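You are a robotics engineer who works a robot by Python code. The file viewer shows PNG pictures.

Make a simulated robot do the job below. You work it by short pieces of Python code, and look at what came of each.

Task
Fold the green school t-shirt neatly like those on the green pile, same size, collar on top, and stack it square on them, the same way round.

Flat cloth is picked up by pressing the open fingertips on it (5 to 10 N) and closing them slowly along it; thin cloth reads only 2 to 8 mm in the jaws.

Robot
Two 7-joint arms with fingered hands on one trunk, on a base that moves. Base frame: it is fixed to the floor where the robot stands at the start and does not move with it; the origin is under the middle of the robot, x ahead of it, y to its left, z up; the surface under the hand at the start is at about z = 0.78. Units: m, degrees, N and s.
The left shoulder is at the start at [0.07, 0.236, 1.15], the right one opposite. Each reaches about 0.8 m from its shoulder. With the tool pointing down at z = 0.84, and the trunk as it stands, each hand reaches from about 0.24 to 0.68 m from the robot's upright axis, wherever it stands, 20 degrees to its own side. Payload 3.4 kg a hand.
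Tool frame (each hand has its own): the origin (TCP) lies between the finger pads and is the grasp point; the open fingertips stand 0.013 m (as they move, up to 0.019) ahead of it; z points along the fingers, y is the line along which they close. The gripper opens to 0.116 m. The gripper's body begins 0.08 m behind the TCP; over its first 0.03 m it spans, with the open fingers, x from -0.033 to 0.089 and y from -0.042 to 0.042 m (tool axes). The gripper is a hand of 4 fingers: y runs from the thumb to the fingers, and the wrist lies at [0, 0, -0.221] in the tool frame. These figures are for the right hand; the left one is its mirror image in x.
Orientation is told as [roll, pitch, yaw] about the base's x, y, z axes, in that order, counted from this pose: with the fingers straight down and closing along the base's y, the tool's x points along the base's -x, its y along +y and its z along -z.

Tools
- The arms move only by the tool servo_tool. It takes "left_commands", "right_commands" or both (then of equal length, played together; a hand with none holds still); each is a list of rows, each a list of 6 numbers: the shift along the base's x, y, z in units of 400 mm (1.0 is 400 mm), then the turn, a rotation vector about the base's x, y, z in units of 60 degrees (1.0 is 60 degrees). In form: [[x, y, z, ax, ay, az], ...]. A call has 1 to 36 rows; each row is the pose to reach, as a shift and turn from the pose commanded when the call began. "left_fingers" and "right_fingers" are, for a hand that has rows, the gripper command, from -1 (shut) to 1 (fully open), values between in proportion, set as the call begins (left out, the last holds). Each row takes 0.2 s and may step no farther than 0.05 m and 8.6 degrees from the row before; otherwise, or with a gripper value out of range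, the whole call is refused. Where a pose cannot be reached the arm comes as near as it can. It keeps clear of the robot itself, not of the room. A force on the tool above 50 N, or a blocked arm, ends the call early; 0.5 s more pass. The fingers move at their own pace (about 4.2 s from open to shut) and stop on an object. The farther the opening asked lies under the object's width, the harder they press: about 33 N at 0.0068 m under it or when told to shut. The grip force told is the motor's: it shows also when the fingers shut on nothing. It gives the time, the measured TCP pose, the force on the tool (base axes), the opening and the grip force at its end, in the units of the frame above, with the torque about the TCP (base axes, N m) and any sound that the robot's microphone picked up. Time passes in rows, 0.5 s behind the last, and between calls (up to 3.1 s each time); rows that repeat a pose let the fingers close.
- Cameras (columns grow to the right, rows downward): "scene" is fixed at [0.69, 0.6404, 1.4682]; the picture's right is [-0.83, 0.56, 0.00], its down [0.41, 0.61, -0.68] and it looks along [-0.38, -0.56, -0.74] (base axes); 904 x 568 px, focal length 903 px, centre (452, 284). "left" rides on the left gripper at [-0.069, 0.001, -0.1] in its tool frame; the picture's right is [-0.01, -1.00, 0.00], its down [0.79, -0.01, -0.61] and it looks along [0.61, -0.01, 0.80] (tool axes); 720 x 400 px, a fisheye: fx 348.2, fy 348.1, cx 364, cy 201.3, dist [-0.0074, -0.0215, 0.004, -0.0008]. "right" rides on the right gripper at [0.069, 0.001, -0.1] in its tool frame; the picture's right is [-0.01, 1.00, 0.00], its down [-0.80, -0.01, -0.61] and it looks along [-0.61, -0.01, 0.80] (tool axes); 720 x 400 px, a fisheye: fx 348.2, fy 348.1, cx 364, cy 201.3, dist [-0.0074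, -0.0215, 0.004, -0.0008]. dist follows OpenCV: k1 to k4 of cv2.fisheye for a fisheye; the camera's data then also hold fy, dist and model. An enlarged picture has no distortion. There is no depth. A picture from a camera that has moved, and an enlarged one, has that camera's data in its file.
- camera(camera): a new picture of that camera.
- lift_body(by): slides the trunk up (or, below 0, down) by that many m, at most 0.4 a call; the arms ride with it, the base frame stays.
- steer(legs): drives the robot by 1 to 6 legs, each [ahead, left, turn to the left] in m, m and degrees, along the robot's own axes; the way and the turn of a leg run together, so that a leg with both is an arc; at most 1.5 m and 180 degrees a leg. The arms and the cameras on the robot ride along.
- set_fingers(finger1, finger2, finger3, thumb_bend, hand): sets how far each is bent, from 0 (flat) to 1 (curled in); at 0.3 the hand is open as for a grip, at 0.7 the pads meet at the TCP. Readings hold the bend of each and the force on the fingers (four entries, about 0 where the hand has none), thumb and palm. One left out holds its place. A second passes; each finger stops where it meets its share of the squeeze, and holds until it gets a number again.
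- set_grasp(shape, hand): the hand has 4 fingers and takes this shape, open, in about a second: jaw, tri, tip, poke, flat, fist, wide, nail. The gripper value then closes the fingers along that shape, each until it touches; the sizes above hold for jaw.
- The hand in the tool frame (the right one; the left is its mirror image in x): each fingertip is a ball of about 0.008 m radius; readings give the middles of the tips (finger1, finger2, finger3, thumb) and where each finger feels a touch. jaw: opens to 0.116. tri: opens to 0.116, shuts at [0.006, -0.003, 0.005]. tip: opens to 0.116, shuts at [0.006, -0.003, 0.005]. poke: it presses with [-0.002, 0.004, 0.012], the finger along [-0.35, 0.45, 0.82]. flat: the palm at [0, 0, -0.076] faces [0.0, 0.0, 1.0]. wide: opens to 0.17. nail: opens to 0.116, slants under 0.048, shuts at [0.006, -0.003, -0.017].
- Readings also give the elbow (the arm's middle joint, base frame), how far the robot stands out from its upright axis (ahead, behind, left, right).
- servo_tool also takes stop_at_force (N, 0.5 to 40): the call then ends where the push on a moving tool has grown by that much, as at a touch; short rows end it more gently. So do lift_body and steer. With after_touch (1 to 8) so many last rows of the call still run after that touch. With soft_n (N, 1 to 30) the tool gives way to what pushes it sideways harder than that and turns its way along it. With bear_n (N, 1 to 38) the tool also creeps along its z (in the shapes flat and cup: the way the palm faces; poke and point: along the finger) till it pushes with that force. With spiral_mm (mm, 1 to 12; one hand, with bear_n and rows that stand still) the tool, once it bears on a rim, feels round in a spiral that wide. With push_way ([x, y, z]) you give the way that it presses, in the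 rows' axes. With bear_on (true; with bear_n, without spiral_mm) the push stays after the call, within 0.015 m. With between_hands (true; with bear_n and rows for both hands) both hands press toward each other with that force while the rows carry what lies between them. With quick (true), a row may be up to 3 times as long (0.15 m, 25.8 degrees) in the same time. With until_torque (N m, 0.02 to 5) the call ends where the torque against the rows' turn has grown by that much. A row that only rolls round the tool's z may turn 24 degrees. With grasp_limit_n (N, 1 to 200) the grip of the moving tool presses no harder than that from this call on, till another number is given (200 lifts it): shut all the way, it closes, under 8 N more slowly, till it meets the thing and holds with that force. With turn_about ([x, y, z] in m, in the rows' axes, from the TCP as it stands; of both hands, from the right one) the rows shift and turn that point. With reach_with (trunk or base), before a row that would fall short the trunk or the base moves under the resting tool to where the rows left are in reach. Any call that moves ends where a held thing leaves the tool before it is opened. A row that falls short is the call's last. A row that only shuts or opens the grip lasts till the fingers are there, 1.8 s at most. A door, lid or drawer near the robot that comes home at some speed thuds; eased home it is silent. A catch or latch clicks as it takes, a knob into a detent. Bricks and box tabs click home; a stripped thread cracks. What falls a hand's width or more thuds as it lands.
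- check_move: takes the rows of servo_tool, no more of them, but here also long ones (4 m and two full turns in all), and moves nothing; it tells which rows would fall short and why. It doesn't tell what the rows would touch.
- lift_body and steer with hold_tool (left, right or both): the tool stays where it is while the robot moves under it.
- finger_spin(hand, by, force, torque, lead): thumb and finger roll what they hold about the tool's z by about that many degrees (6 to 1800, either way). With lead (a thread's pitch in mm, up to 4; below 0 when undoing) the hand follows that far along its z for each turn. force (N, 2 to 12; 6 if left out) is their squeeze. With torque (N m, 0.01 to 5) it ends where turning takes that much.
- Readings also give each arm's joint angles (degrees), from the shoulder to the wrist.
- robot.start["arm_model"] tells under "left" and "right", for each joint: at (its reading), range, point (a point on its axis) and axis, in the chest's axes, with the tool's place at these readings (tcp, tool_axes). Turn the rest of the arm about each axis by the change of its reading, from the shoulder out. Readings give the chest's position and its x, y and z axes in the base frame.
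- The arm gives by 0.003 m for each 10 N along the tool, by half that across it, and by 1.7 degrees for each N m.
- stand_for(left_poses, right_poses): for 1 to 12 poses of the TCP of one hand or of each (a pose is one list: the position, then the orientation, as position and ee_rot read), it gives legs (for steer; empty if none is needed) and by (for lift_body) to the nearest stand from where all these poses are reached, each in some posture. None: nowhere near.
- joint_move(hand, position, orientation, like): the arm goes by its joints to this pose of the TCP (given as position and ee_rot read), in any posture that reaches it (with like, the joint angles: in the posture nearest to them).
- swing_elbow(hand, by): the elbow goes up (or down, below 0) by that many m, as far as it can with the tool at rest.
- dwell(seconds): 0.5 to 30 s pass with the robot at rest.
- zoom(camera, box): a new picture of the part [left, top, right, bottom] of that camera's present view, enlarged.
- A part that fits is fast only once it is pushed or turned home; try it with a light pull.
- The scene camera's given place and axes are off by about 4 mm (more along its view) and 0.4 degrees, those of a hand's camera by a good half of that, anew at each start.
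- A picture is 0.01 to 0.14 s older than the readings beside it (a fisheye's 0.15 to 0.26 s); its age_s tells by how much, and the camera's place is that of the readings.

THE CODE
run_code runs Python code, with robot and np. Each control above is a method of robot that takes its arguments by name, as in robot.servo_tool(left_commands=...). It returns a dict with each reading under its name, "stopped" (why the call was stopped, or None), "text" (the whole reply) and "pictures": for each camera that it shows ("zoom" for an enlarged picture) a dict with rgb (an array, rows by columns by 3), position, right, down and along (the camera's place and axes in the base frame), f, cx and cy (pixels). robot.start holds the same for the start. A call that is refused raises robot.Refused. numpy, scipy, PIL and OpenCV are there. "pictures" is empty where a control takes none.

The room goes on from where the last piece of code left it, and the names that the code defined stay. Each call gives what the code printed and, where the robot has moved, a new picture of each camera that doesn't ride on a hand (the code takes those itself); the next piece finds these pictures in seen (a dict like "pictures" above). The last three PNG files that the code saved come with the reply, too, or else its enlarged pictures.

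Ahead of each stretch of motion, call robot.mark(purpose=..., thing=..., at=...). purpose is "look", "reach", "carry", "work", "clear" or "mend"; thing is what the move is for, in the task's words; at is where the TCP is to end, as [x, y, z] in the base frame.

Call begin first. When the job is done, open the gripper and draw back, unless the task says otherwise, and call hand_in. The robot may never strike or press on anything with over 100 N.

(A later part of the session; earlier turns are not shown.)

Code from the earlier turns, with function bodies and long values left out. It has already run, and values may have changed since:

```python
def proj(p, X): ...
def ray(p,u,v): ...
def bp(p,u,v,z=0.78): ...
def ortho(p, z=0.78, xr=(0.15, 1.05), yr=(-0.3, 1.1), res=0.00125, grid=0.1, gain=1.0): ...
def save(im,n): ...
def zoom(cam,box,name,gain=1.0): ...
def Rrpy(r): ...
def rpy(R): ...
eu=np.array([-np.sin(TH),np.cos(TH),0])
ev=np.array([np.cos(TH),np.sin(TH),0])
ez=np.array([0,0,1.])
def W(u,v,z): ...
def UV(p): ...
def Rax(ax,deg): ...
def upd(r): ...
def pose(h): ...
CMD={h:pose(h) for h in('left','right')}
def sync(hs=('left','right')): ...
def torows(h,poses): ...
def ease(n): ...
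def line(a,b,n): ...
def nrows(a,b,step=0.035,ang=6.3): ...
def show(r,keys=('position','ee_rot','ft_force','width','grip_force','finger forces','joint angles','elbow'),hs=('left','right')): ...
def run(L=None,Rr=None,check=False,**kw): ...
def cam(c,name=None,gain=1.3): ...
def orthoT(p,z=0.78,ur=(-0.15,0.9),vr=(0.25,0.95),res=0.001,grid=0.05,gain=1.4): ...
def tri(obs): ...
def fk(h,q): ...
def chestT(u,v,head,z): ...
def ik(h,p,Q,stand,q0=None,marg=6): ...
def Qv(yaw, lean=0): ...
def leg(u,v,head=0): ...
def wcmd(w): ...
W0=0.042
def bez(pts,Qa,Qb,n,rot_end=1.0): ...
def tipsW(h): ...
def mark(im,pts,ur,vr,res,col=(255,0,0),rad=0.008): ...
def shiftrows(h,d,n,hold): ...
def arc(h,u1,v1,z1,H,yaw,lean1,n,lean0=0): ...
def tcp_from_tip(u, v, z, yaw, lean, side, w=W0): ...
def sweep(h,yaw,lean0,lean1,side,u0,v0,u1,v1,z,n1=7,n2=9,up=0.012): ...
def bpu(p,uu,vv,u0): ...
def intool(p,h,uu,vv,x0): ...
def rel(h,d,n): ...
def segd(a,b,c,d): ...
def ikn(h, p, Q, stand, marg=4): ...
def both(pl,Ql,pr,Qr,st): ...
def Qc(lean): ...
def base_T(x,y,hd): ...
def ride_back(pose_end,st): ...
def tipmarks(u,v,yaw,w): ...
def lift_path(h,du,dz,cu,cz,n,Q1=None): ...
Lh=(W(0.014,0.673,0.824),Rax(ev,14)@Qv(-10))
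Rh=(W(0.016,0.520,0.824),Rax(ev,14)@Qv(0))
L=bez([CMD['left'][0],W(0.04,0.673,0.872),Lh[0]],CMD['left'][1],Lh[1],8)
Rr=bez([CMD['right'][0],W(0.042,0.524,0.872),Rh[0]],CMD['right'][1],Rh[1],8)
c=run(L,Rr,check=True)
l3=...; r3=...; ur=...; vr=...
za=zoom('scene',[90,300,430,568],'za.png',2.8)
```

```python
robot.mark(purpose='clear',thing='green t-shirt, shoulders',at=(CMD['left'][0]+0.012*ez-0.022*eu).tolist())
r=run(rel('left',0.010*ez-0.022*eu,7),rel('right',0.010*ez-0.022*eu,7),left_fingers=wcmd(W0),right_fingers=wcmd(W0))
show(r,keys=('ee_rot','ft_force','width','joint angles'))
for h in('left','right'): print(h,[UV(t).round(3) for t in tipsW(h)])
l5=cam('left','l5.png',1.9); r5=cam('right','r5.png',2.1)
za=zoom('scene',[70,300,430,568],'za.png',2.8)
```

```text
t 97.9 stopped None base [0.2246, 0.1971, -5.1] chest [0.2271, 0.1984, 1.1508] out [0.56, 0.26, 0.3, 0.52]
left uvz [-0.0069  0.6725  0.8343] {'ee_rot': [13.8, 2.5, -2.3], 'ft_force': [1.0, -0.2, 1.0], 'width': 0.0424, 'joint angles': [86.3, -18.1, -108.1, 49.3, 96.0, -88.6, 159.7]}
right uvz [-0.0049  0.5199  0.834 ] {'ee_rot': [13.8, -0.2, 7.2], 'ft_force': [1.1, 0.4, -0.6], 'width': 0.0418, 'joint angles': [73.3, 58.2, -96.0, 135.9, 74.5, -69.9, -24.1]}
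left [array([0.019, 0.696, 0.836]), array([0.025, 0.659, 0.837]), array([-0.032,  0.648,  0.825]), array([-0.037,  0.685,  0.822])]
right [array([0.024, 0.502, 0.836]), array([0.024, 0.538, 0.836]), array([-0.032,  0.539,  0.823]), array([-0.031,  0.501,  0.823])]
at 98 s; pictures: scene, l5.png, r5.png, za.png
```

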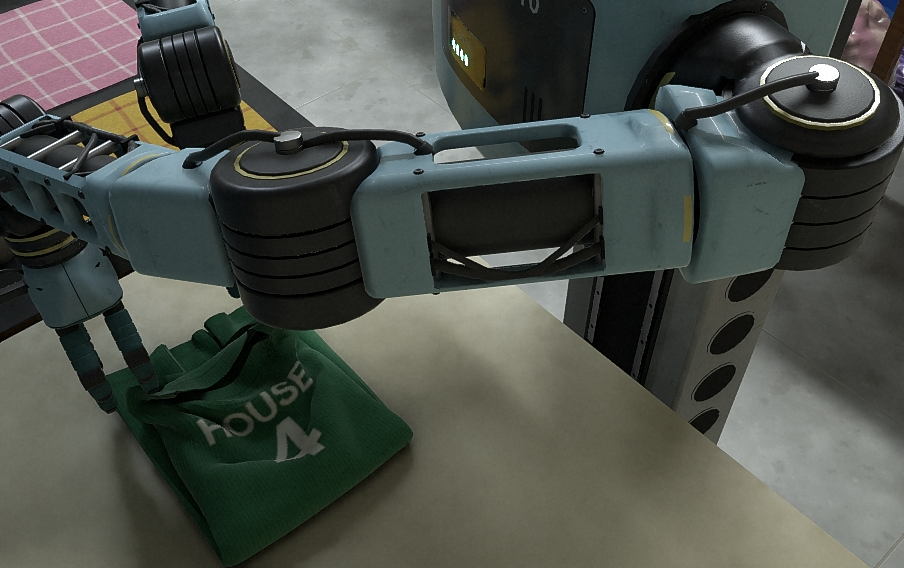

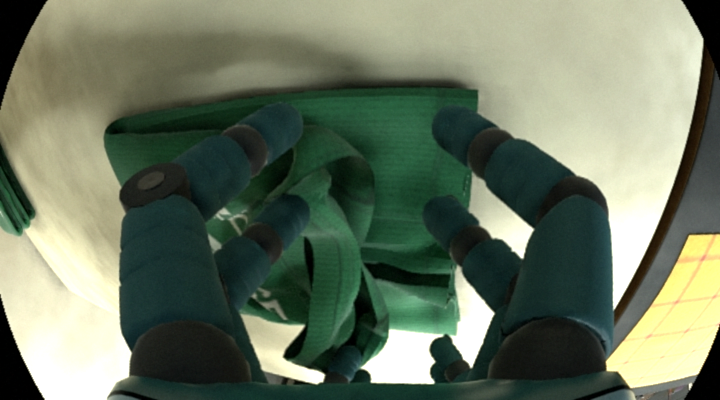

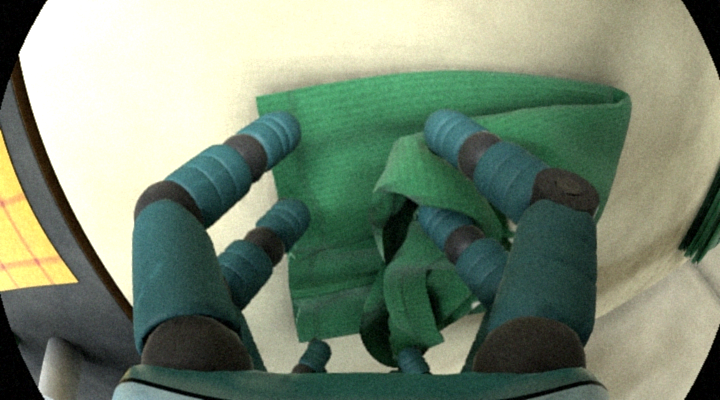

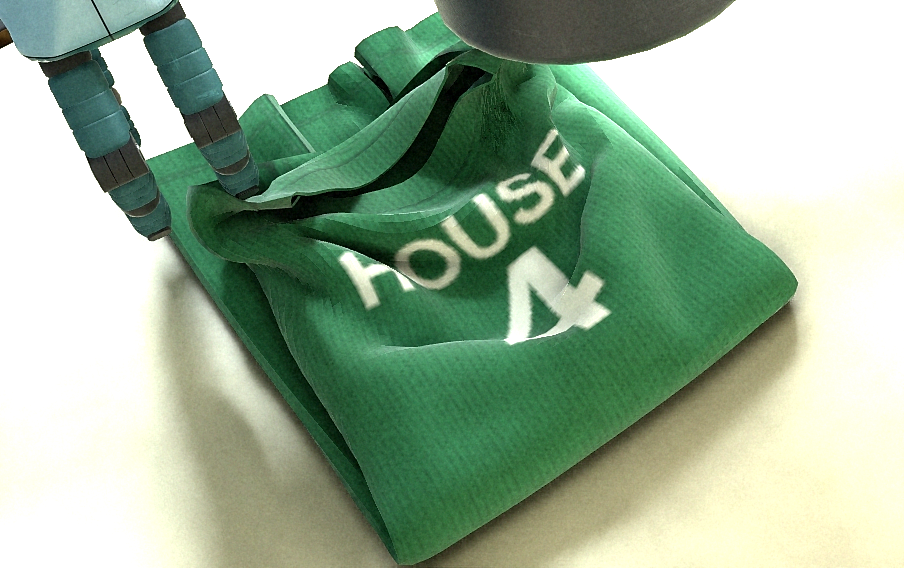

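```python
zl=zoom('left',[190,100,450,380],'zc.png',2.6)
zr=zoom('right',[330,110,560,380],'zr.png',2.6)
ur=(-0.06,0.16);vr=(0.48,0.72)
save(np.hstack([orthoT(q,z=0.82,ur=ur,vr=vr,res=0.0005,gain=2.6,grid=0.02) for q in (za,zl,zr)]),'a.png')
```

```text
at 98 s; pictures: zc.png, zr.png, a.png
```

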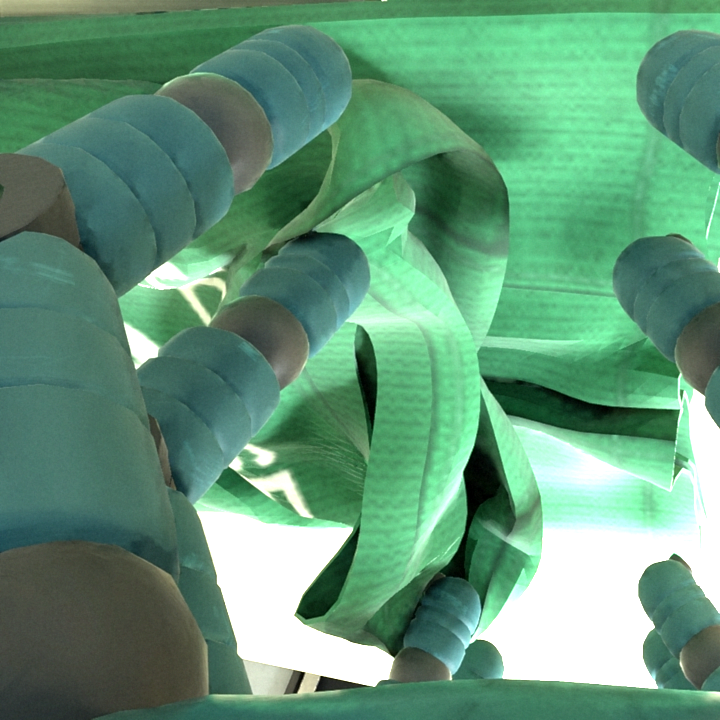

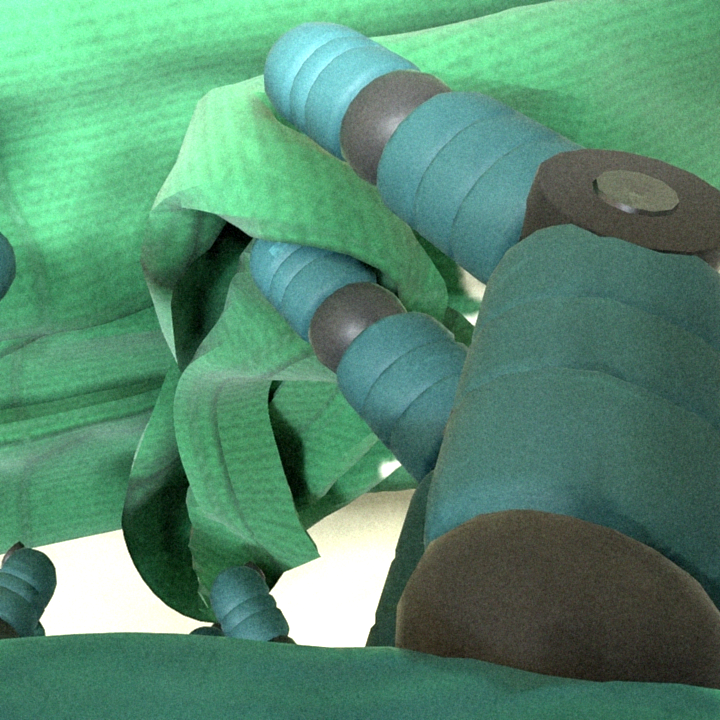

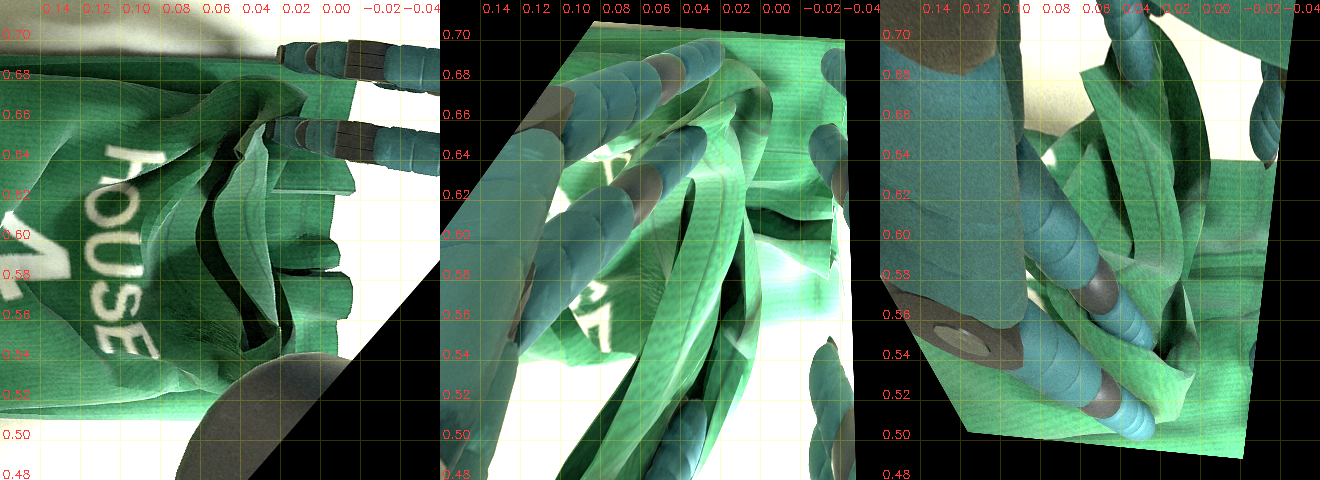

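```python
def tcp_u(u,v,z,yaw,lean,w=W0,side=1):
    Q=Rax(ev,lean)@Qv(yaw); return (W(u,v,z)-Q@np.array([0,side*(w/2+0.008),0.005]),Q)
def brushU(v0,v1,v2,yaw,u0):
    K=[(u0+0.010,v0,0.845,8),(0.052,(v0+v1)/2,0.846,2),(0.068,v1,0.838,-4),(0.072,v1,0.825,-10),(0.066,v1,0.8185,-12)]
    for s in np.linspace(1/8,1,8): K.append((0.066-0.096*s,v1+(v2-v1)*s,0.8185+0.002*s,-12))
    K+=[(-0.036,v2,0.833,-9),(-0.034,v2,0.852,-4)]
    return [tcp_u(u,v,z,yaw,le) for u,v,z,le in K]
L=brushU(0.676,0.660,0.668,-10,0.022); Rr=brushU(0.521,0.524,0.522,0,0.024)
c=run(L,Rr,check=True)
if 'every row is in reach' in c['text']:
    robot.mark(purpose='work',thing='green t-shirt, smooth the collar',at=L[-1][0].tolist())
    r=run(L,Rr); show(r,keys=('ee_rot','ft_force','width','joint angles'))
    l6=cam('left','l6.png',1.9); r6=cam('right','r6.png',2.1)
    za=zoom('scene',[70,270,430,568],'za.png',2.6)
```

```text
every row is in reach
left fingertips at the last pose, as now bent (base frame): [[0.685, 0.05, 0.853], [0.647, 0.052, 0.852], [0.645, -0.007, 0.857], [0.682, -0.008, 0.857]]
right fingertips at the last pose, as now bent (base frame): [[0.503, 0.029, 0.852], [0.541, 0.035, 0.852], [0.548, -0.022, 0.857], [0.51, -0.027, 0.856]]
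t 101.4 stopped None base [0.2246, 0.1971, -5.1] chest [0.2274, 0.1986, 1.1507] out [0.55, 0.26, 0.3, 0.51]
left uvz [-0.0608  0.6628  0.8589] {'ee_rot': [-4.2, -0.6, -2.8], 'ft_force': [-0.7, 0.0, -0.4], 'width': 0.0424, 'joint angles': [97.2, -14.0, -114.4, 61.7, 110.1, -66.6, 162.9]}
right uvz [-0.061   0.5224  0.8593] {'ee_rot': [-4.1, 0.0, 7.2], 'ft_force': [0.1, 0.4, -0.4], 'width': 0.0418, 'joint angles': [84.6, 55.4, -100.5, 137.2, 75.4, -86.1, -19.1]}
at 102 s; pictures: scene, l6.png, r6.png, za.png
```

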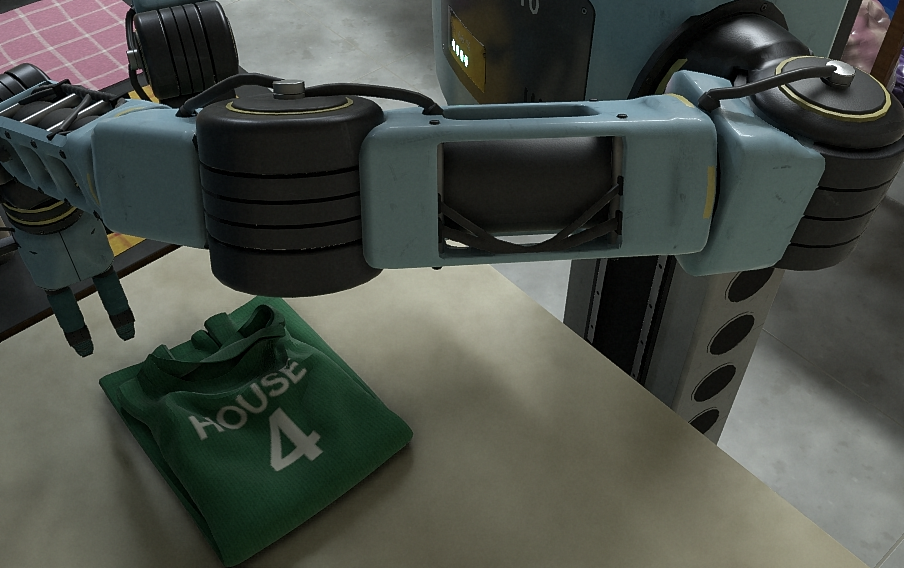

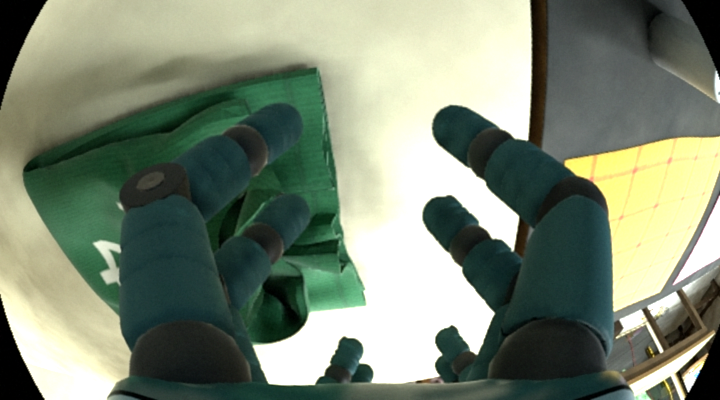

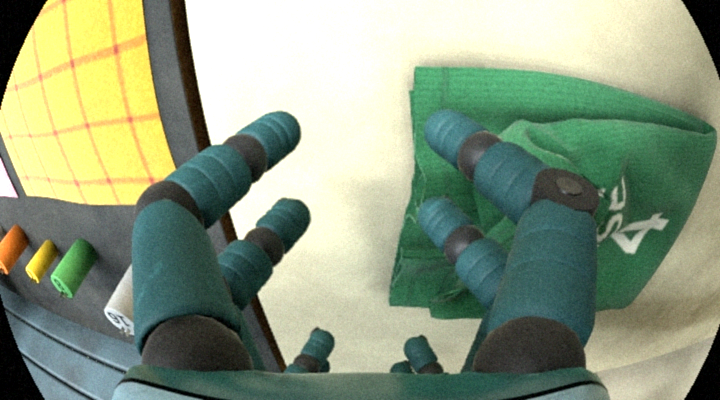

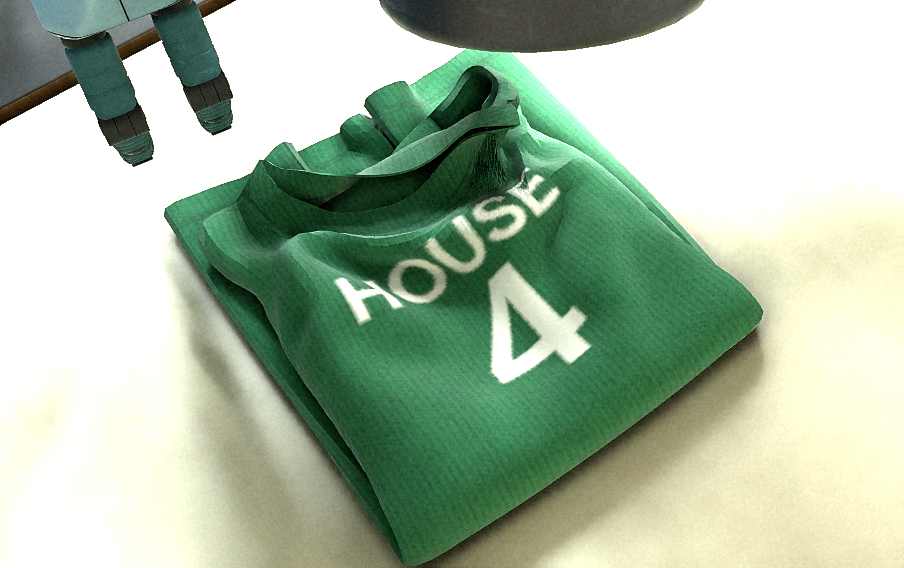

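```python
zb=zoom('scene',[190,285,330,375],'zb.png',3.0)
zl=zoom('left',[215,235,345,365],'zc.png',2.6)
ur=(-0.07,0.22);vr=(0.47,0.72)
save(np.hstack([orthoT(q,z=0.805,ur=ur,vr=vr,res=0.0005,gain=2.4,grid=0.02) for q in (za,r6)]),'a.png')
```

```text
at 102 s; pictures: zb.png, zc.png, a.png
```

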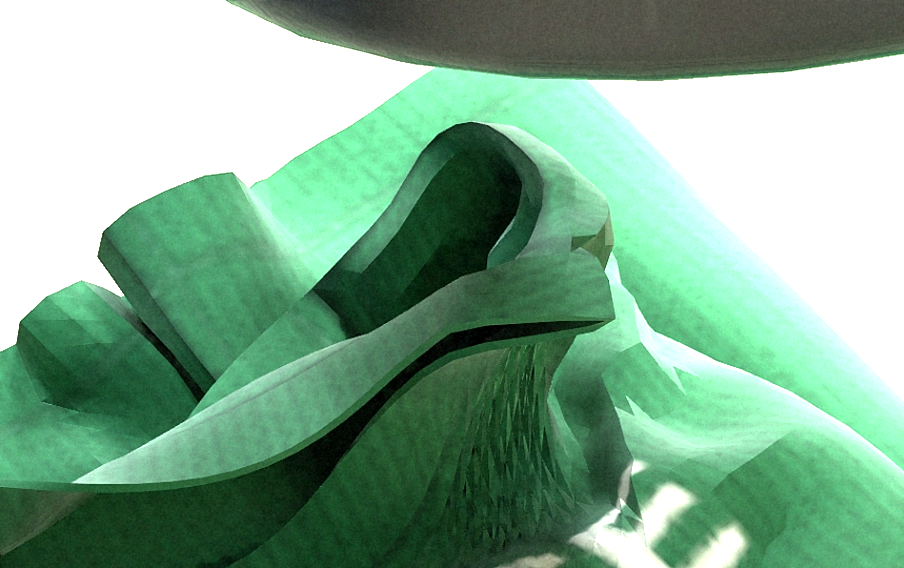

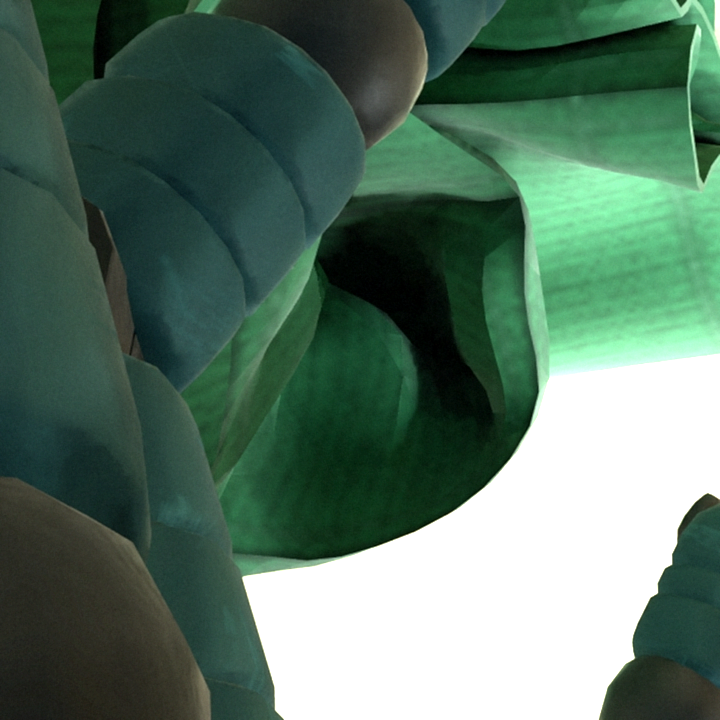

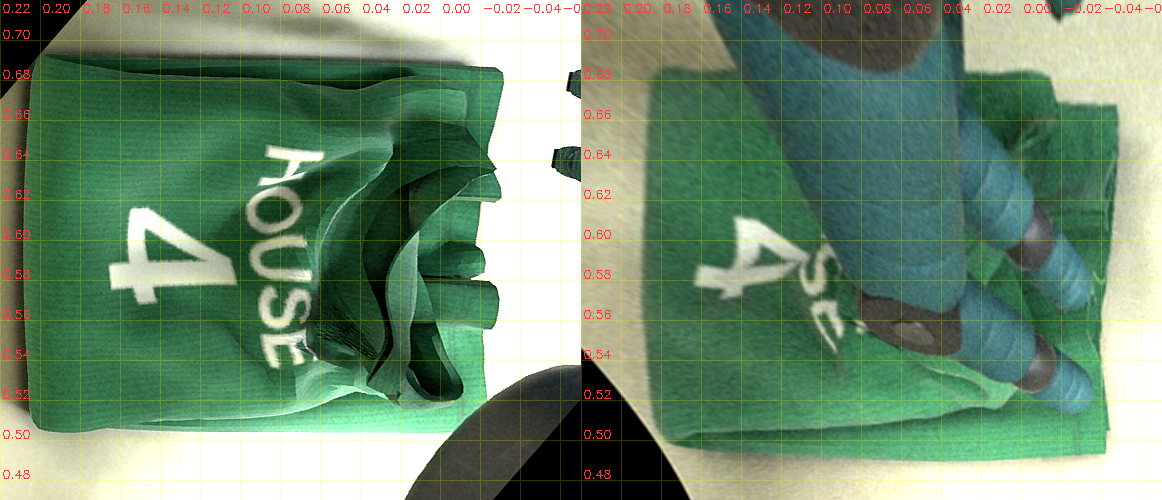

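```python
rimL=np.array([(415,118),(470,148),(520,190),(535,280),(548,380),(525,440),(480,495),(410,535),(330,562),(243,575)],float)
dense=np.vstack([np.linspace(rimL[i],rimL[i+1],12) for i in range(len(rimL)-1)])
for uv in [(320,288),(380,220),(430,145),(470,123),(520,135),(570,180),(608,215)]:
    best=min(((tri([(zb,uv),(zl,tuple(q))])) for q in dense),key=lambda t:t[1][0])
    print(uv,UV(best[0]).round(3),round(best[1][0],4))
for nme,uv in dict(neck_near=(611,320),band=(445,335)).items(): print(nme,[UV(bp(zb,*uv,z=z)).round(3) for z in (0.83,0.84,0.85)])
for nme,uv in dict(neck_far=(260,160),corner_far=(205,225),hump=(290,238)).items(): print(nme,[UV(bp(za,*uv,z=z)).round(3) for z in (0.80,0.81,0.82,0.83)])
zl2=zoom('left',[150,70,340,260],'zc.png',2.6)
zr2=zoom('right',[420,100,620,330],'zr.png',2.4)
```

```text
(320, 288) [-0.004  0.555  0.796] 0.0002
(380, 220) [-0.004  0.543  0.803] 0.0002
(430, 145) [-0.003  0.532  0.813] 0.0
(470, 123) [0.018 0.534 0.838] 0.0
(520, 135) [0.002 0.52  0.81 ] 0.0
(570, 180) [0.035 0.529 0.836] 0.0001
(608, 215) [0.005 0.51  0.787] 0.0001
neck_near [array([0.057, 0.537, 0.83 ]), array([0.064, 0.541, 0.84 ]), array([0.072, 0.544, 0.85 ])]
band [array([0.043, 0.557, 0.83 ]), array([0.051, 0.56 , 0.84 ]), array([0.059, 0.563, 0.85 ])]
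neck_far [array([-0.032,  0.635,  0.8  ]), array([-0.023,  0.637,  0.81 ]), array([-0.014,  0.639,  0.82 ]), array([-0.006,  0.641,  0.83 ])]
corner_far [array([-0.014,  0.674,  0.8  ]), array([-0.005,  0.675,  0.81 ]), array([0.003, 0.676, 0.82 ]), array([0.012, 0.678, 0.83 ])]
hump [array([0.02 , 0.647, 0.8  ]), array([0.028, 0.649, 0.81 ]), array([0.036, 0.65 , 0.82 ]), array([0.044, 0.652, 0.83 ])]
at 102 s; pictures: zc.png, zr.png
```

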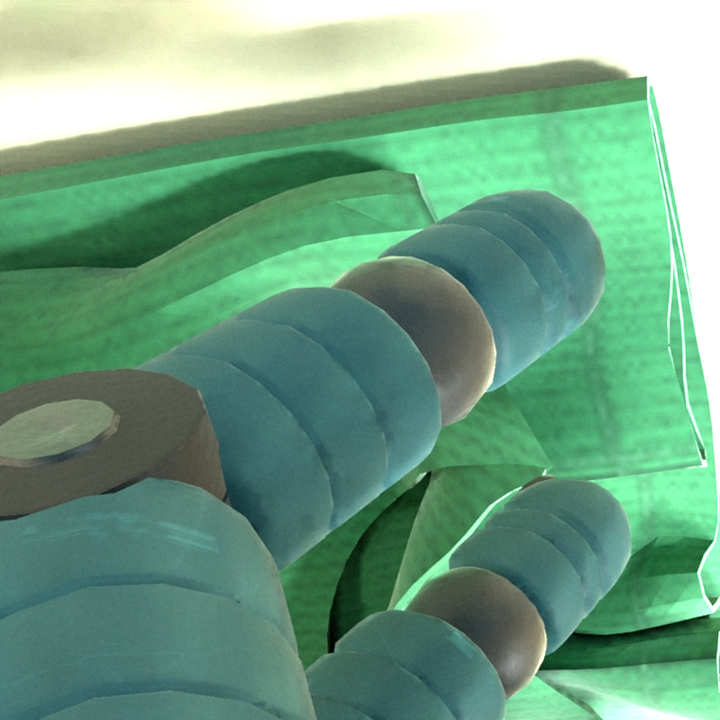

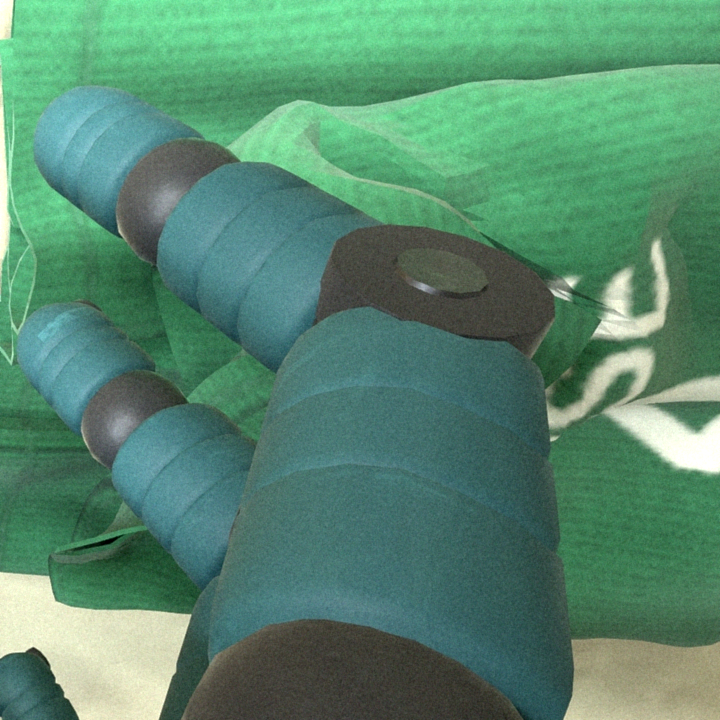

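```python
Rh=(W(0.040,0.525,0.831),Qv(0))
Rr=bez([CMD['right'][0],W(0.0,0.523,0.885),W(0.040,0.525,0.89),Rh[0]],CMD['right'][1],Rh[1],7)
c=run(None,Rr,check=True)
if 'every row is in reach' in c['text']:
    robot.mark(purpose='mend',thing='green t-shirt, curled near shoulder',at=Rh[0].tolist())
    r=run(None,Rr,right_fingers=wcmd(0.062)); show(r,keys=('ee_rot','ft_force','width'),hs=('right',))
    r6=cam('right','r6.png',2.0)
    zr=zoom('right',[230,80,500,350],'zr.png',2.4)
```

```text
every row is in reach
right fingertips at the last pose, as now bent (base frame): [[0.493, 0.132, 0.826], [0.531, 0.138, 0.826], [0.538, 0.08, 0.827], [0.5, 0.075, 0.826]]
t 103.6 stopped None base [0.2246, 0.1971, -5.1] chest [0.2274, 0.1989, 1.1518] out [0.55, 0.26, 0.3, 0.43]
right uvz [0.041  0.5252 0.8315] {'ee_rot': [-0.4, -0.1, 7.1], 'ft_force': [0.5, 0.1, 0.7], 'width': 0.0609}
at 104 s; pictures: scene, r6.png, zr.png
```

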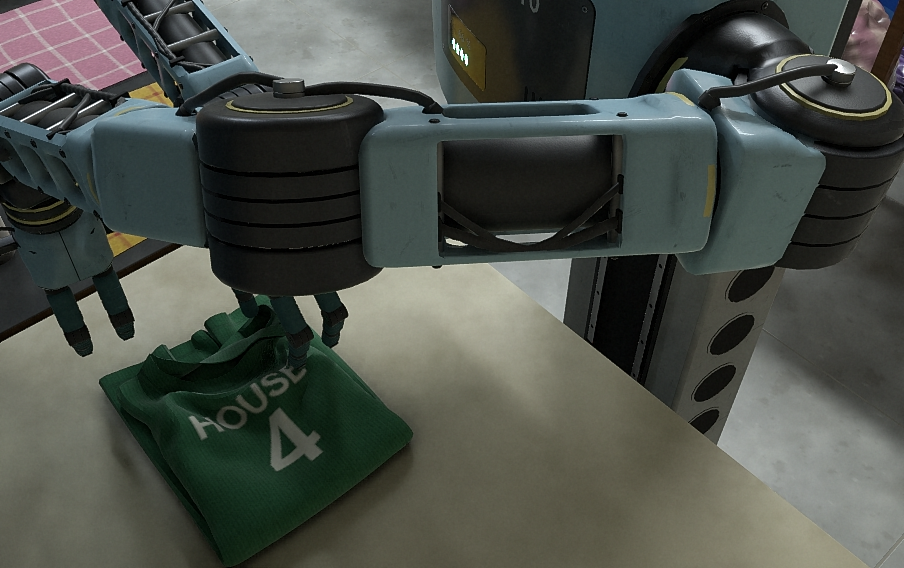

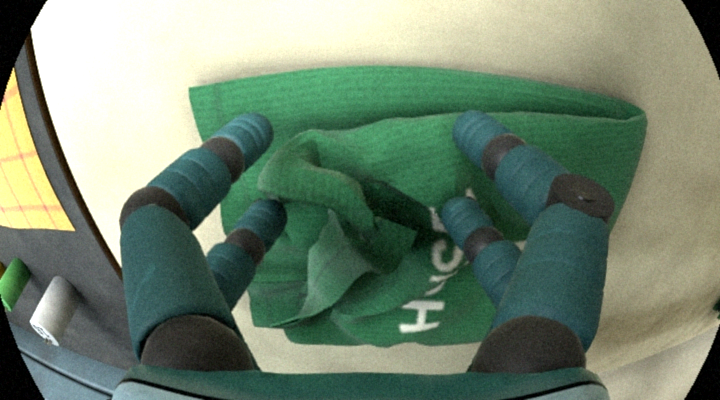

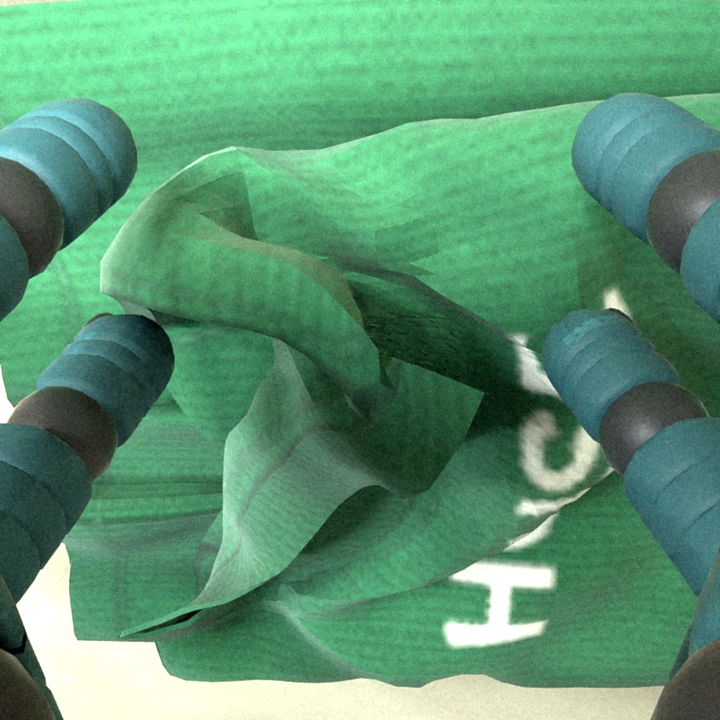

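```python
for nme,a,b in [('neck',(484,393),(611,320)),('cup front',(101,292),(470,123)),('cup mid',(330,262),(608,215))]:
    X,e=tri([(zr,a),(zb,b)]); print(nme,UV(X).round(4),np.round(e,4))
print([UV(t).round(3) for t in tipsW('right')])
```

```text
neck [0.0615 0.5404 0.8379] [0.0013 0.0013]
cup front [0.0026 0.5297 0.8241] [0.0031 0.0031]
cup mid [0.0369 0.5248 0.8264] [0. 0.]
[array([0.079, 0.506, 0.826]), array([0.08 , 0.544, 0.826]), array([0.002, 0.544, 0.828]), array([0.002, 0.506, 0.827])]
at 104 s; pictures: none, as the robot has not moved
```

```python
p,Q=CMD['right']
Rr=[(p+(-0.005*ev-0.004*ez)*min(1,(i+1)/2)-0.014*eu*min(1,(i+1)/10),Q) for i in range(11)]
r=run(None,Rr,right_fingers=-1); show(r,keys=('ft_force','width','grip_force','fingertips'),hs=('right',))
zr=zoom('right',[230,80,500,350],'zr.png',2.4)
zb=zoom('scene',[190,285,350,395],'zb.png',3.0)
```

```text
t 106.4 stopped None base [0.2246, 0.1971, -5.1] chest [0.2273, 0.1988, 1.1518] out [0.55, 0.26, 0.3, 0.45]
right uvz [0.0269 0.52   0.8278] {'ft_force': [0.1, 0.7, 1.0], 'width': 0.0, 'grip_force': 3.0, 'fingertips': [[0.0198, 0.0081, 0.0067], [-0.0191, 0.009, 0.0074], [-0.0186, -0.0078, 0.0059], [0.0188, -0.0035, 0.0057]]}
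at 107 s; pictures: scene, zr.png, zb.png
```

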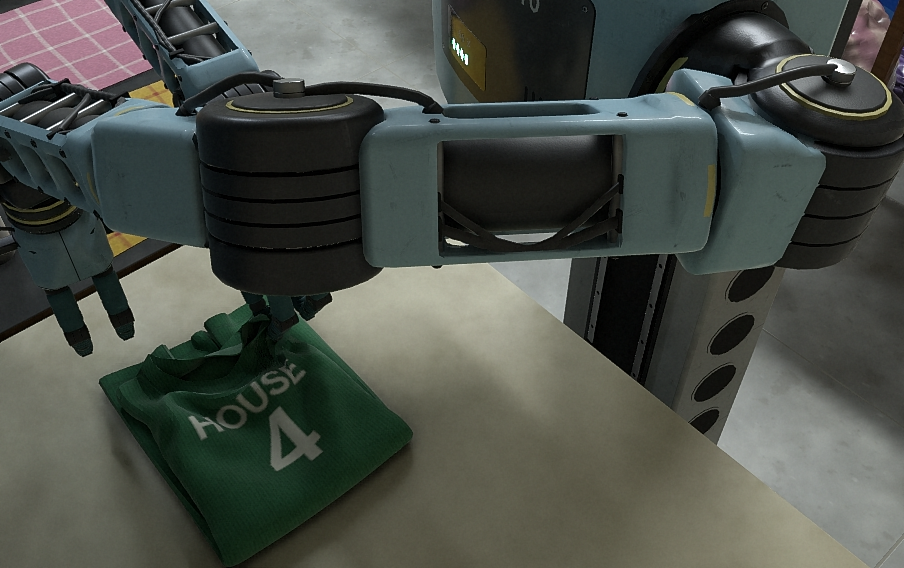

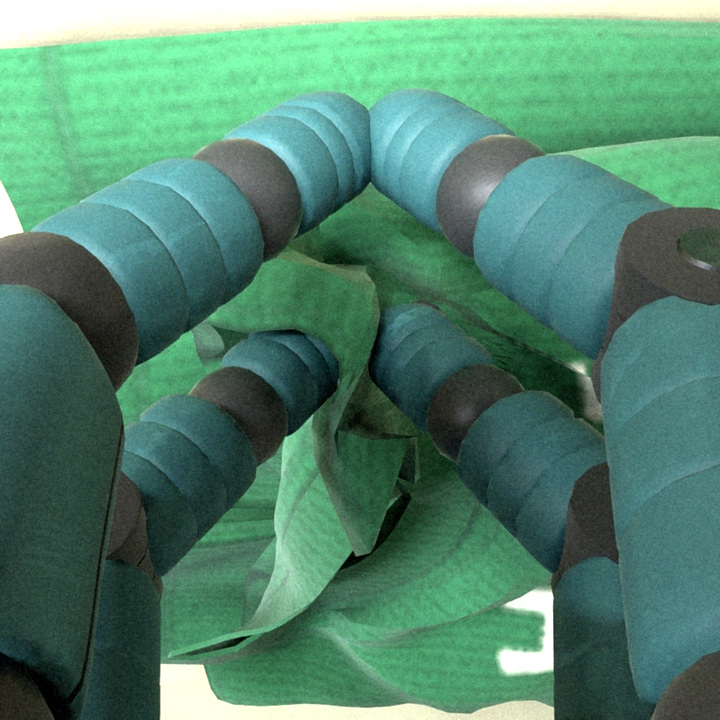

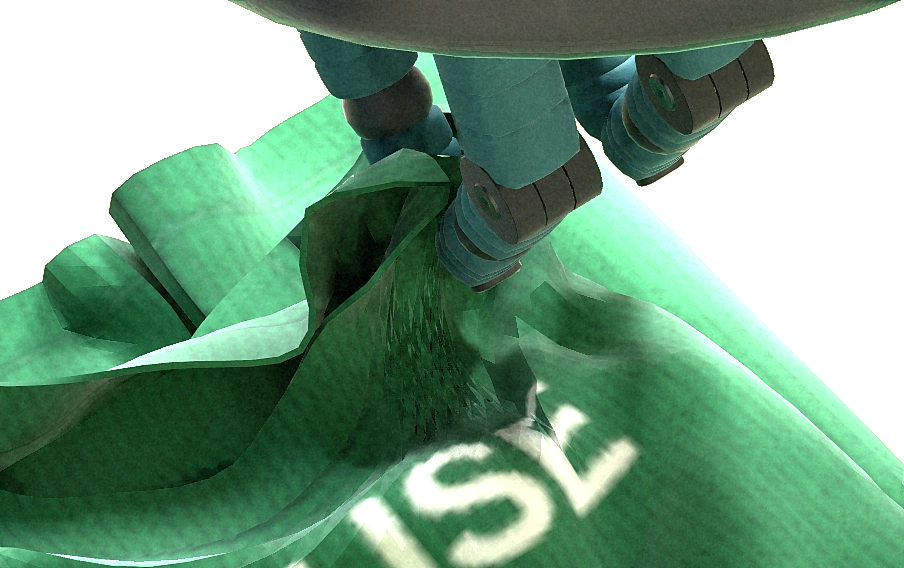

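```python
Rh=(W(-0.020,0.518,0.817),Rax(ev,30)@Qv(0))
Rr=bez([CMD['right'][0],W(-0.005,0.518,0.832),Rh[0]],CMD['right'][1],Rh[1],7)
c=run(None,Rr,check=True)
if 'every row is in reach' in c['text']:
    robot.mark(purpose='mend',thing='green t-shirt, curled near shoulder',at=Rh[0].tolist())
    r=run(None,Rr); show(r,keys=('ft_force','width','grip_force'),hs=('right',))
    r6=cam('right','r6.png',2.0)
    za=zoom('scene',[70,270,430,568],'za.png',2.6)
```

```text
every row is in reach
right fingertips at the last pose, as now bent (base frame): [[0.496, 0.053, 0.815], [0.534, 0.059, 0.815], [0.535, 0.045, 0.809], [0.498, 0.045, 0.812]]
t 111.3 stopped None base [0.2246, 0.1971, -5.1] chest [0.2269, 0.198, 1.1518] out [0.55, 0.26, 0.3, 0.55]
right uvz [-0.0192  0.518   0.8175] {'ft_force': [1.9, 2.2, -0.6], 'width': 0.0, 'grip_force': 33.3}
at 112 s; pictures: scene, r6.png, za.png
```

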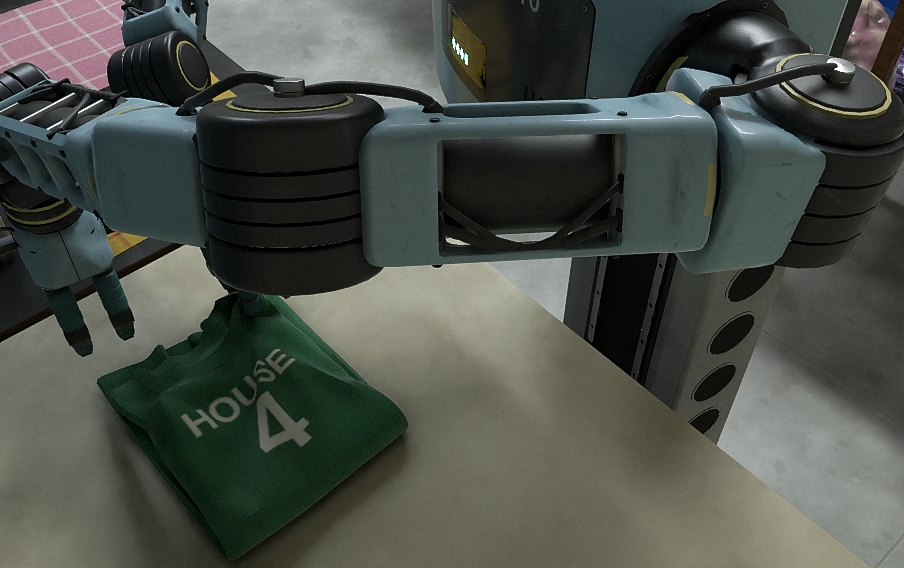

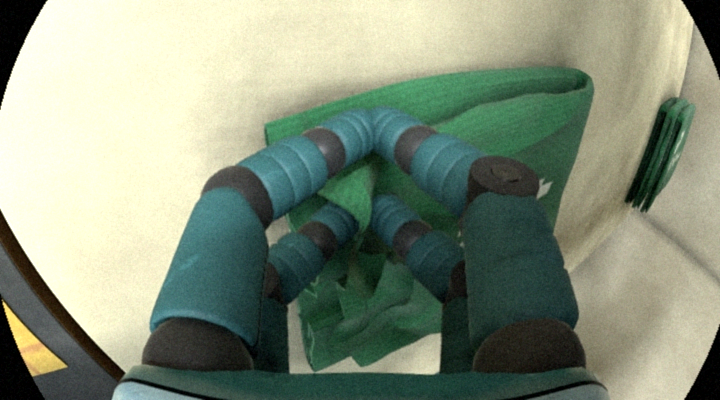

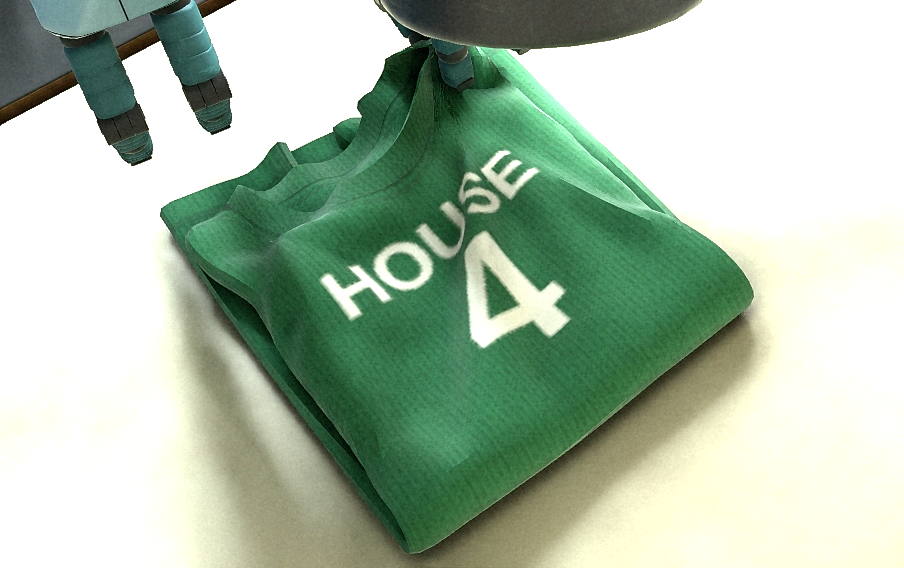

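```python
robot.mark(purpose='clear',thing='green t-shirt, near shoulder',at=(CMD['right'][0]+0.012*ez-0.035*eu).tolist())
p,Q=CMD['right']
Rr=[(p+(0.010*ez-0.035*eu)*s**1.4,Rax(ev,30-18*s)@Qv(0)) for s in np.linspace(1/8,1,8)]
r=run(None,Rr,right_fingers=wcmd(0.05)); show(r,keys=('ft_force','width'),hs=('right',))
r6=cam('right','r6.png',2.0)
za=zoom('scene',[70,270,430,568],'za.png',2.6)
print([UV(t).round(3) for t in tipsW('right')])
```

```text
t 114.2 stopped None base [0.2246, 0.1971, -5.1] chest [0.227, 0.1983, 1.1518] out [0.55, 0.26, 0.3, 0.54]
right uvz [-0.0543  0.5181  0.8272] {'ft_force': [1.0, 0.9, -0.1], 'width': 0.051}
[array([-0.021,  0.499,  0.83 ]), array([-0.019,  0.537,  0.83 ]), array([-0.086,  0.537,  0.816]), array([-0.087,  0.5  ,  0.817])]
at 114 s; pictures: scene, r6.png, za.png
```

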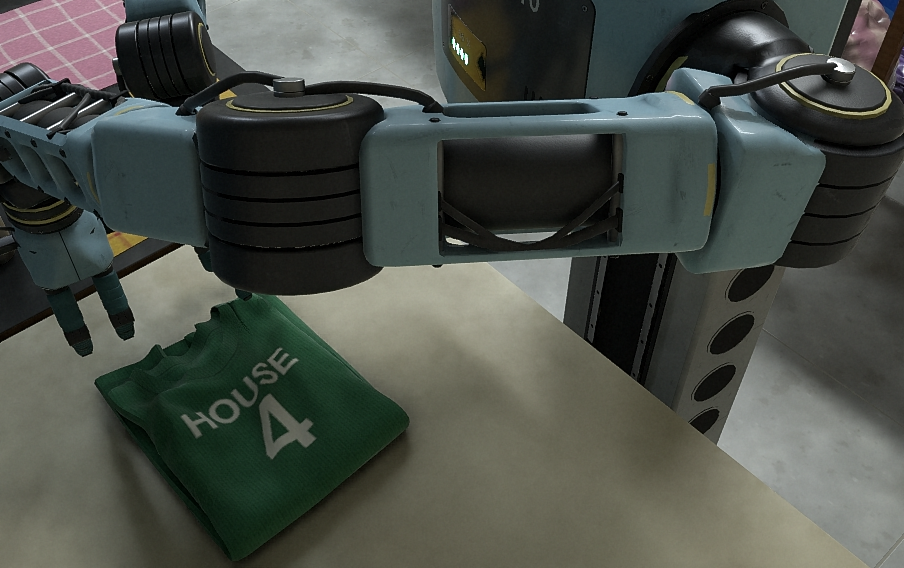

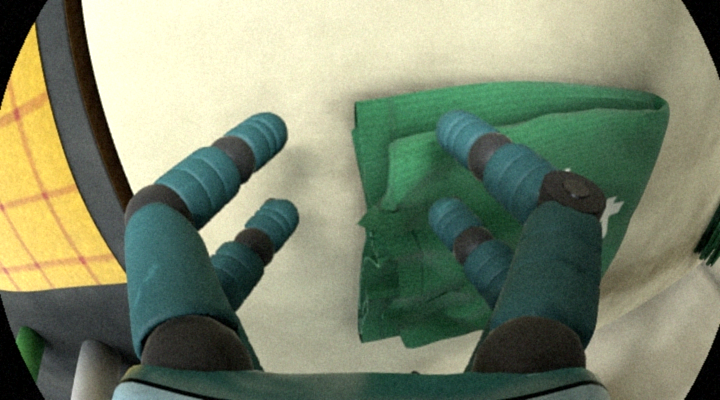

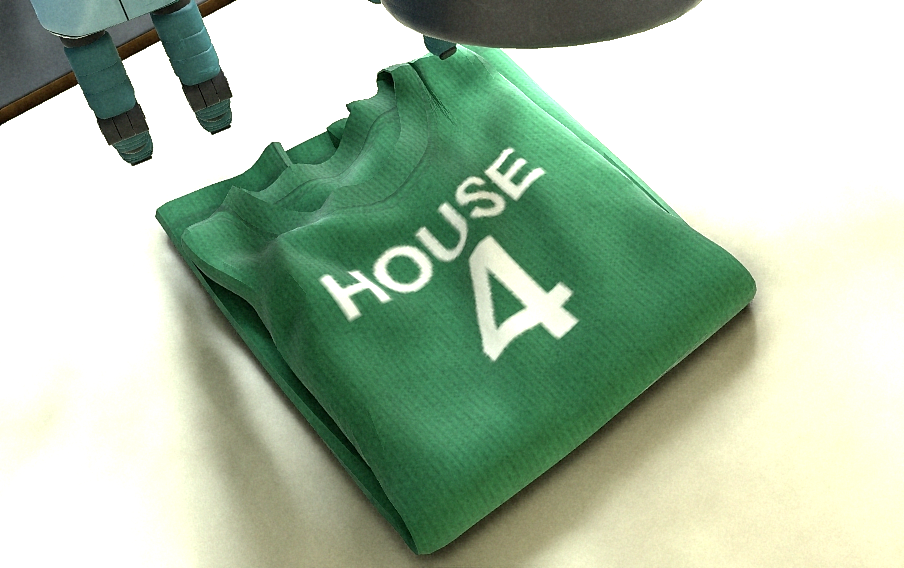

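```python
l6=cam('left')
ur=(-0.08,0.23);vr=(0.47,0.72)
save(np.vstack([np.hstack([orthoT(q,z=0.80,ur=ur,vr=vr,res=0.0005,gain=2.3,grid=0.02) for q in (za,r6)]),np.hstack([orthoT(q,z=0.787,ur=ur,vr=vr,res=0.0005,gain=2.3,grid=0.02) for q in (za,l6)])]),'a.png')
def Qp(lean,yaw=90): return Rax(eu,lean)@Qv(yaw)
for st in [(0.35,0.235,40,1.15),(0.38,0.235,35,1.15),(0.40,0.24,30,1.15),(0.35,0.235,40,1.08)]:
    for v,z,le in [(0.57,1.09,0),(0.57,1.09,-20),(0.70,1.0,-25),(0.765,0.89,-30),(0.765,0.89,-15)]:
        print((v,z,le),end=' '); both((0.762,v,z),Qp(le,85),(0.632,v,z),Qp(le),st)
```

```text
(0.57, 1.09, 0) (0.35, 0.235, 40, 1.15) L [ 140.    8. -142.   72.  151.  -79.  168.] 0.0 [0.71 0.27 1.35] R [113.  14. -89.  83. 112. -98. -69.] 0.0 [0.34 0.65 1.26] gap 0.128
(0.57, 1.09, -20) (0.35, 0.235, 40, 1.15) L [ 148.   22. -143.   93.  148.  -55.  168.] 8.8 [0.74 0.2  1.36] R [ 112.    8.  -87.   90.   95. -107.  -60.] 0.0 [0.37 0.64 1.26] gap 0.139
(0.7, 1.0, -25) (0.35, 0.235, 40, 1.15) L [ 125.    3. -143.   68.  150.  -44.  168.] 1.0 [0.72 0.32 1.29] R [103.  18. -97.  88.  79. -95. -72.] 0.0 [0.34 0.68 1.21] gap 0.13
(0.765, 0.89, -30) (0.35, 0.235, 40, 1.15) L [  99.   -4. -135.   44.  136.  -38.  168.] 0.0 [0.72 0.37 1.18] R [  93.   18. -106.   80.   66.  -83.  -73.] 0.0 [0.34 0.68 1.15] gap 0.129
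(0.765, 0.89, -15) (0.35, 0.235, 40, 1.15) L [ 85. -16. -98.  11.  99. -66. 161.] 15.8 [0.66 0.4  1.13] R [  94.   19. -105.   72.   83.  -79.  -86.] 0.0 [0.33 0.68 1.16] gap 0.123
(0.57, 1.09, 0) (0.38, 0.235, 35, 1.15) L [ 143.   13. -143.   79.  151.  -79.  168.] 16.7 [0.75 0.28 1.35] R [113.  12. -88.  86. 112. -98. -70.] 0.0 [0.34 0.65 1.26] gap 0.142
(0.57, 1.09, -20) (0.38, 0.235, 35, 1.15) L [ 150.   28. -143.   98.  146.  -58.  168.] 27.1 [0.79 0.21 1.36] R [ 112.    7.  -85.   93.   95. -106.  -60.] 0.0 [0.37 0.64 1.26] gap 0.158
(0.7, 1.0, -25) (0.38, 0.235, 35, 1.15) L [ 128.   10. -143.   76.  149.  -43.  168.] 16.1 [0.77 0.32 1.3 ] R [103.  16. -97.  90.  79. -95. -73.] 0.0 [0.33 0.67 1.21] gap 0.15
(0.765, 0.89, -30) (0.38, 0.235, 35, 1.15) L [ 107.    1. -143.   57.  145.  -32.  168.] 10.3 [0.75 0.38 1.21] R [  93.   16. -106.   82.   65.  -82.  -74.] 0.0 [0.34 0.68 1.16] gap 0.144
(0.765, 0.89, -15) (0.38, 0.235, 35, 1.15) L [  95.  -10. -134.   26.  136.  -62.  168.] 0.0 [0.71 0.41 1.16] R [  94.   17. -105.   73.   83.  -78.  -87.] 0.0 [0.33 0.68 1.16] gap 0.128
(0.57, 1.09, 0) (0.4, 0.24, 30, 1.15) L [ 146.   21. -143.   86.  149.  -80.  168.] 33.7 [0.79 0.28 1.36] R [113.   9. -87.  86. 113. -98. -71.] 0.0 [0.34 0.64 1.26] gap 0.155
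(0.57, 1.09, -20) (0.4, 0.24, 30, 1.15) L [ 152.   36. -143.  102.  143.  -62.  168.] 45.0 [0.83 0.22 1.35] R [ 112.    4.  -84.   94.   95. -106.  -61.] 0.0 [0.36 0.63 1.26] gap 0.174
(0.7, 1.0, -25) (0.4, 0.24, 30, 1.15) L [ 130.   18. -143.   83.  146.  -43.  168.] 30.2 [0.8  0.33 1.31] R [103.  13. -96.  90.  79. -94. -74.] 0.0 [0.33 0.66 1.21] gap 0.166
(0.765, 0.89, -30) (0.4, 0.24, 30, 1.15) L [ 110.   10. -143.   67.  144.  -30.  168.] 23.0 [0.79 0.39 1.22] R [  93.   12. -106.   82.   65.  -82.  -75.] 0.0 [0.34 0.67 1.16] gap 0.16
(0.765, 0.89, -15) (0.4, 0.24, 30, 1.15) L [ 104.   -2. -143.   44.  146.  -55.  168.] 13.9 [0.75 0.43 1.19] R [  94.   13. -105.   72.   83.  -78.  -89.] 0.0 [0.34 0.67 1.16] gap 0.144
(0.57, 1.09, 0) (0.35, 0.235, 40, 1.08) L [ 139.    8. -135.   61.  148.  -92.  168.] 0.0 [0.71 0.27 1.28] R [ 120.   10.  -87.   73.  116. -106.  -72.] 0.0 [0.35 0.63 1.22] gap 0.128
(0.57, 1.09, -20) (0.35, 0.235, 40, 1.08) L [ 154.   19. -143.   86.  153.  -63.  168.] 0.0 [0.71 0.19 1.31] R [ 120.    5.  -85.   81.  101. -111.  -66.] 0.0 [0.36 0.62 1.22] gap 0.128
(0.7, 1.0, -25) (0.35, 0.235, 40, 1.08) L [ 130.    4. -139.   63.  150.  -53.  168.] 0.0 [0.72 0.31 1.24] R [ 109.   17.  -93.   84.   84. -101.  -77.] 0.0 [0.34 0.67 1.17] gap 0.129
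(0.765, 0.89, -30) (0.35, 0.235, 40, 1.08) L [ 108.   -3. -135.   47.  140.  -44.  168.] 0.0 [0.72 0.36 1.15] R [  99.   20. -102.   82.   70.  -89.  -77.] 0.0 [0.33 0.68 1.12] gap 0.129
(0.765, 0.89, -15) (0.35, 0.235, 40, 1.08) L [ 93. -16. -96.  11. 101. -73. 162.] 14.6 [0.66 0.4  1.09] R [ 100.   20. -102.   72.   87.  -86.  -88.] 0.0 [0.33 0.68 1.12] gap 0.123
at 114 s; pictures: a.png
```

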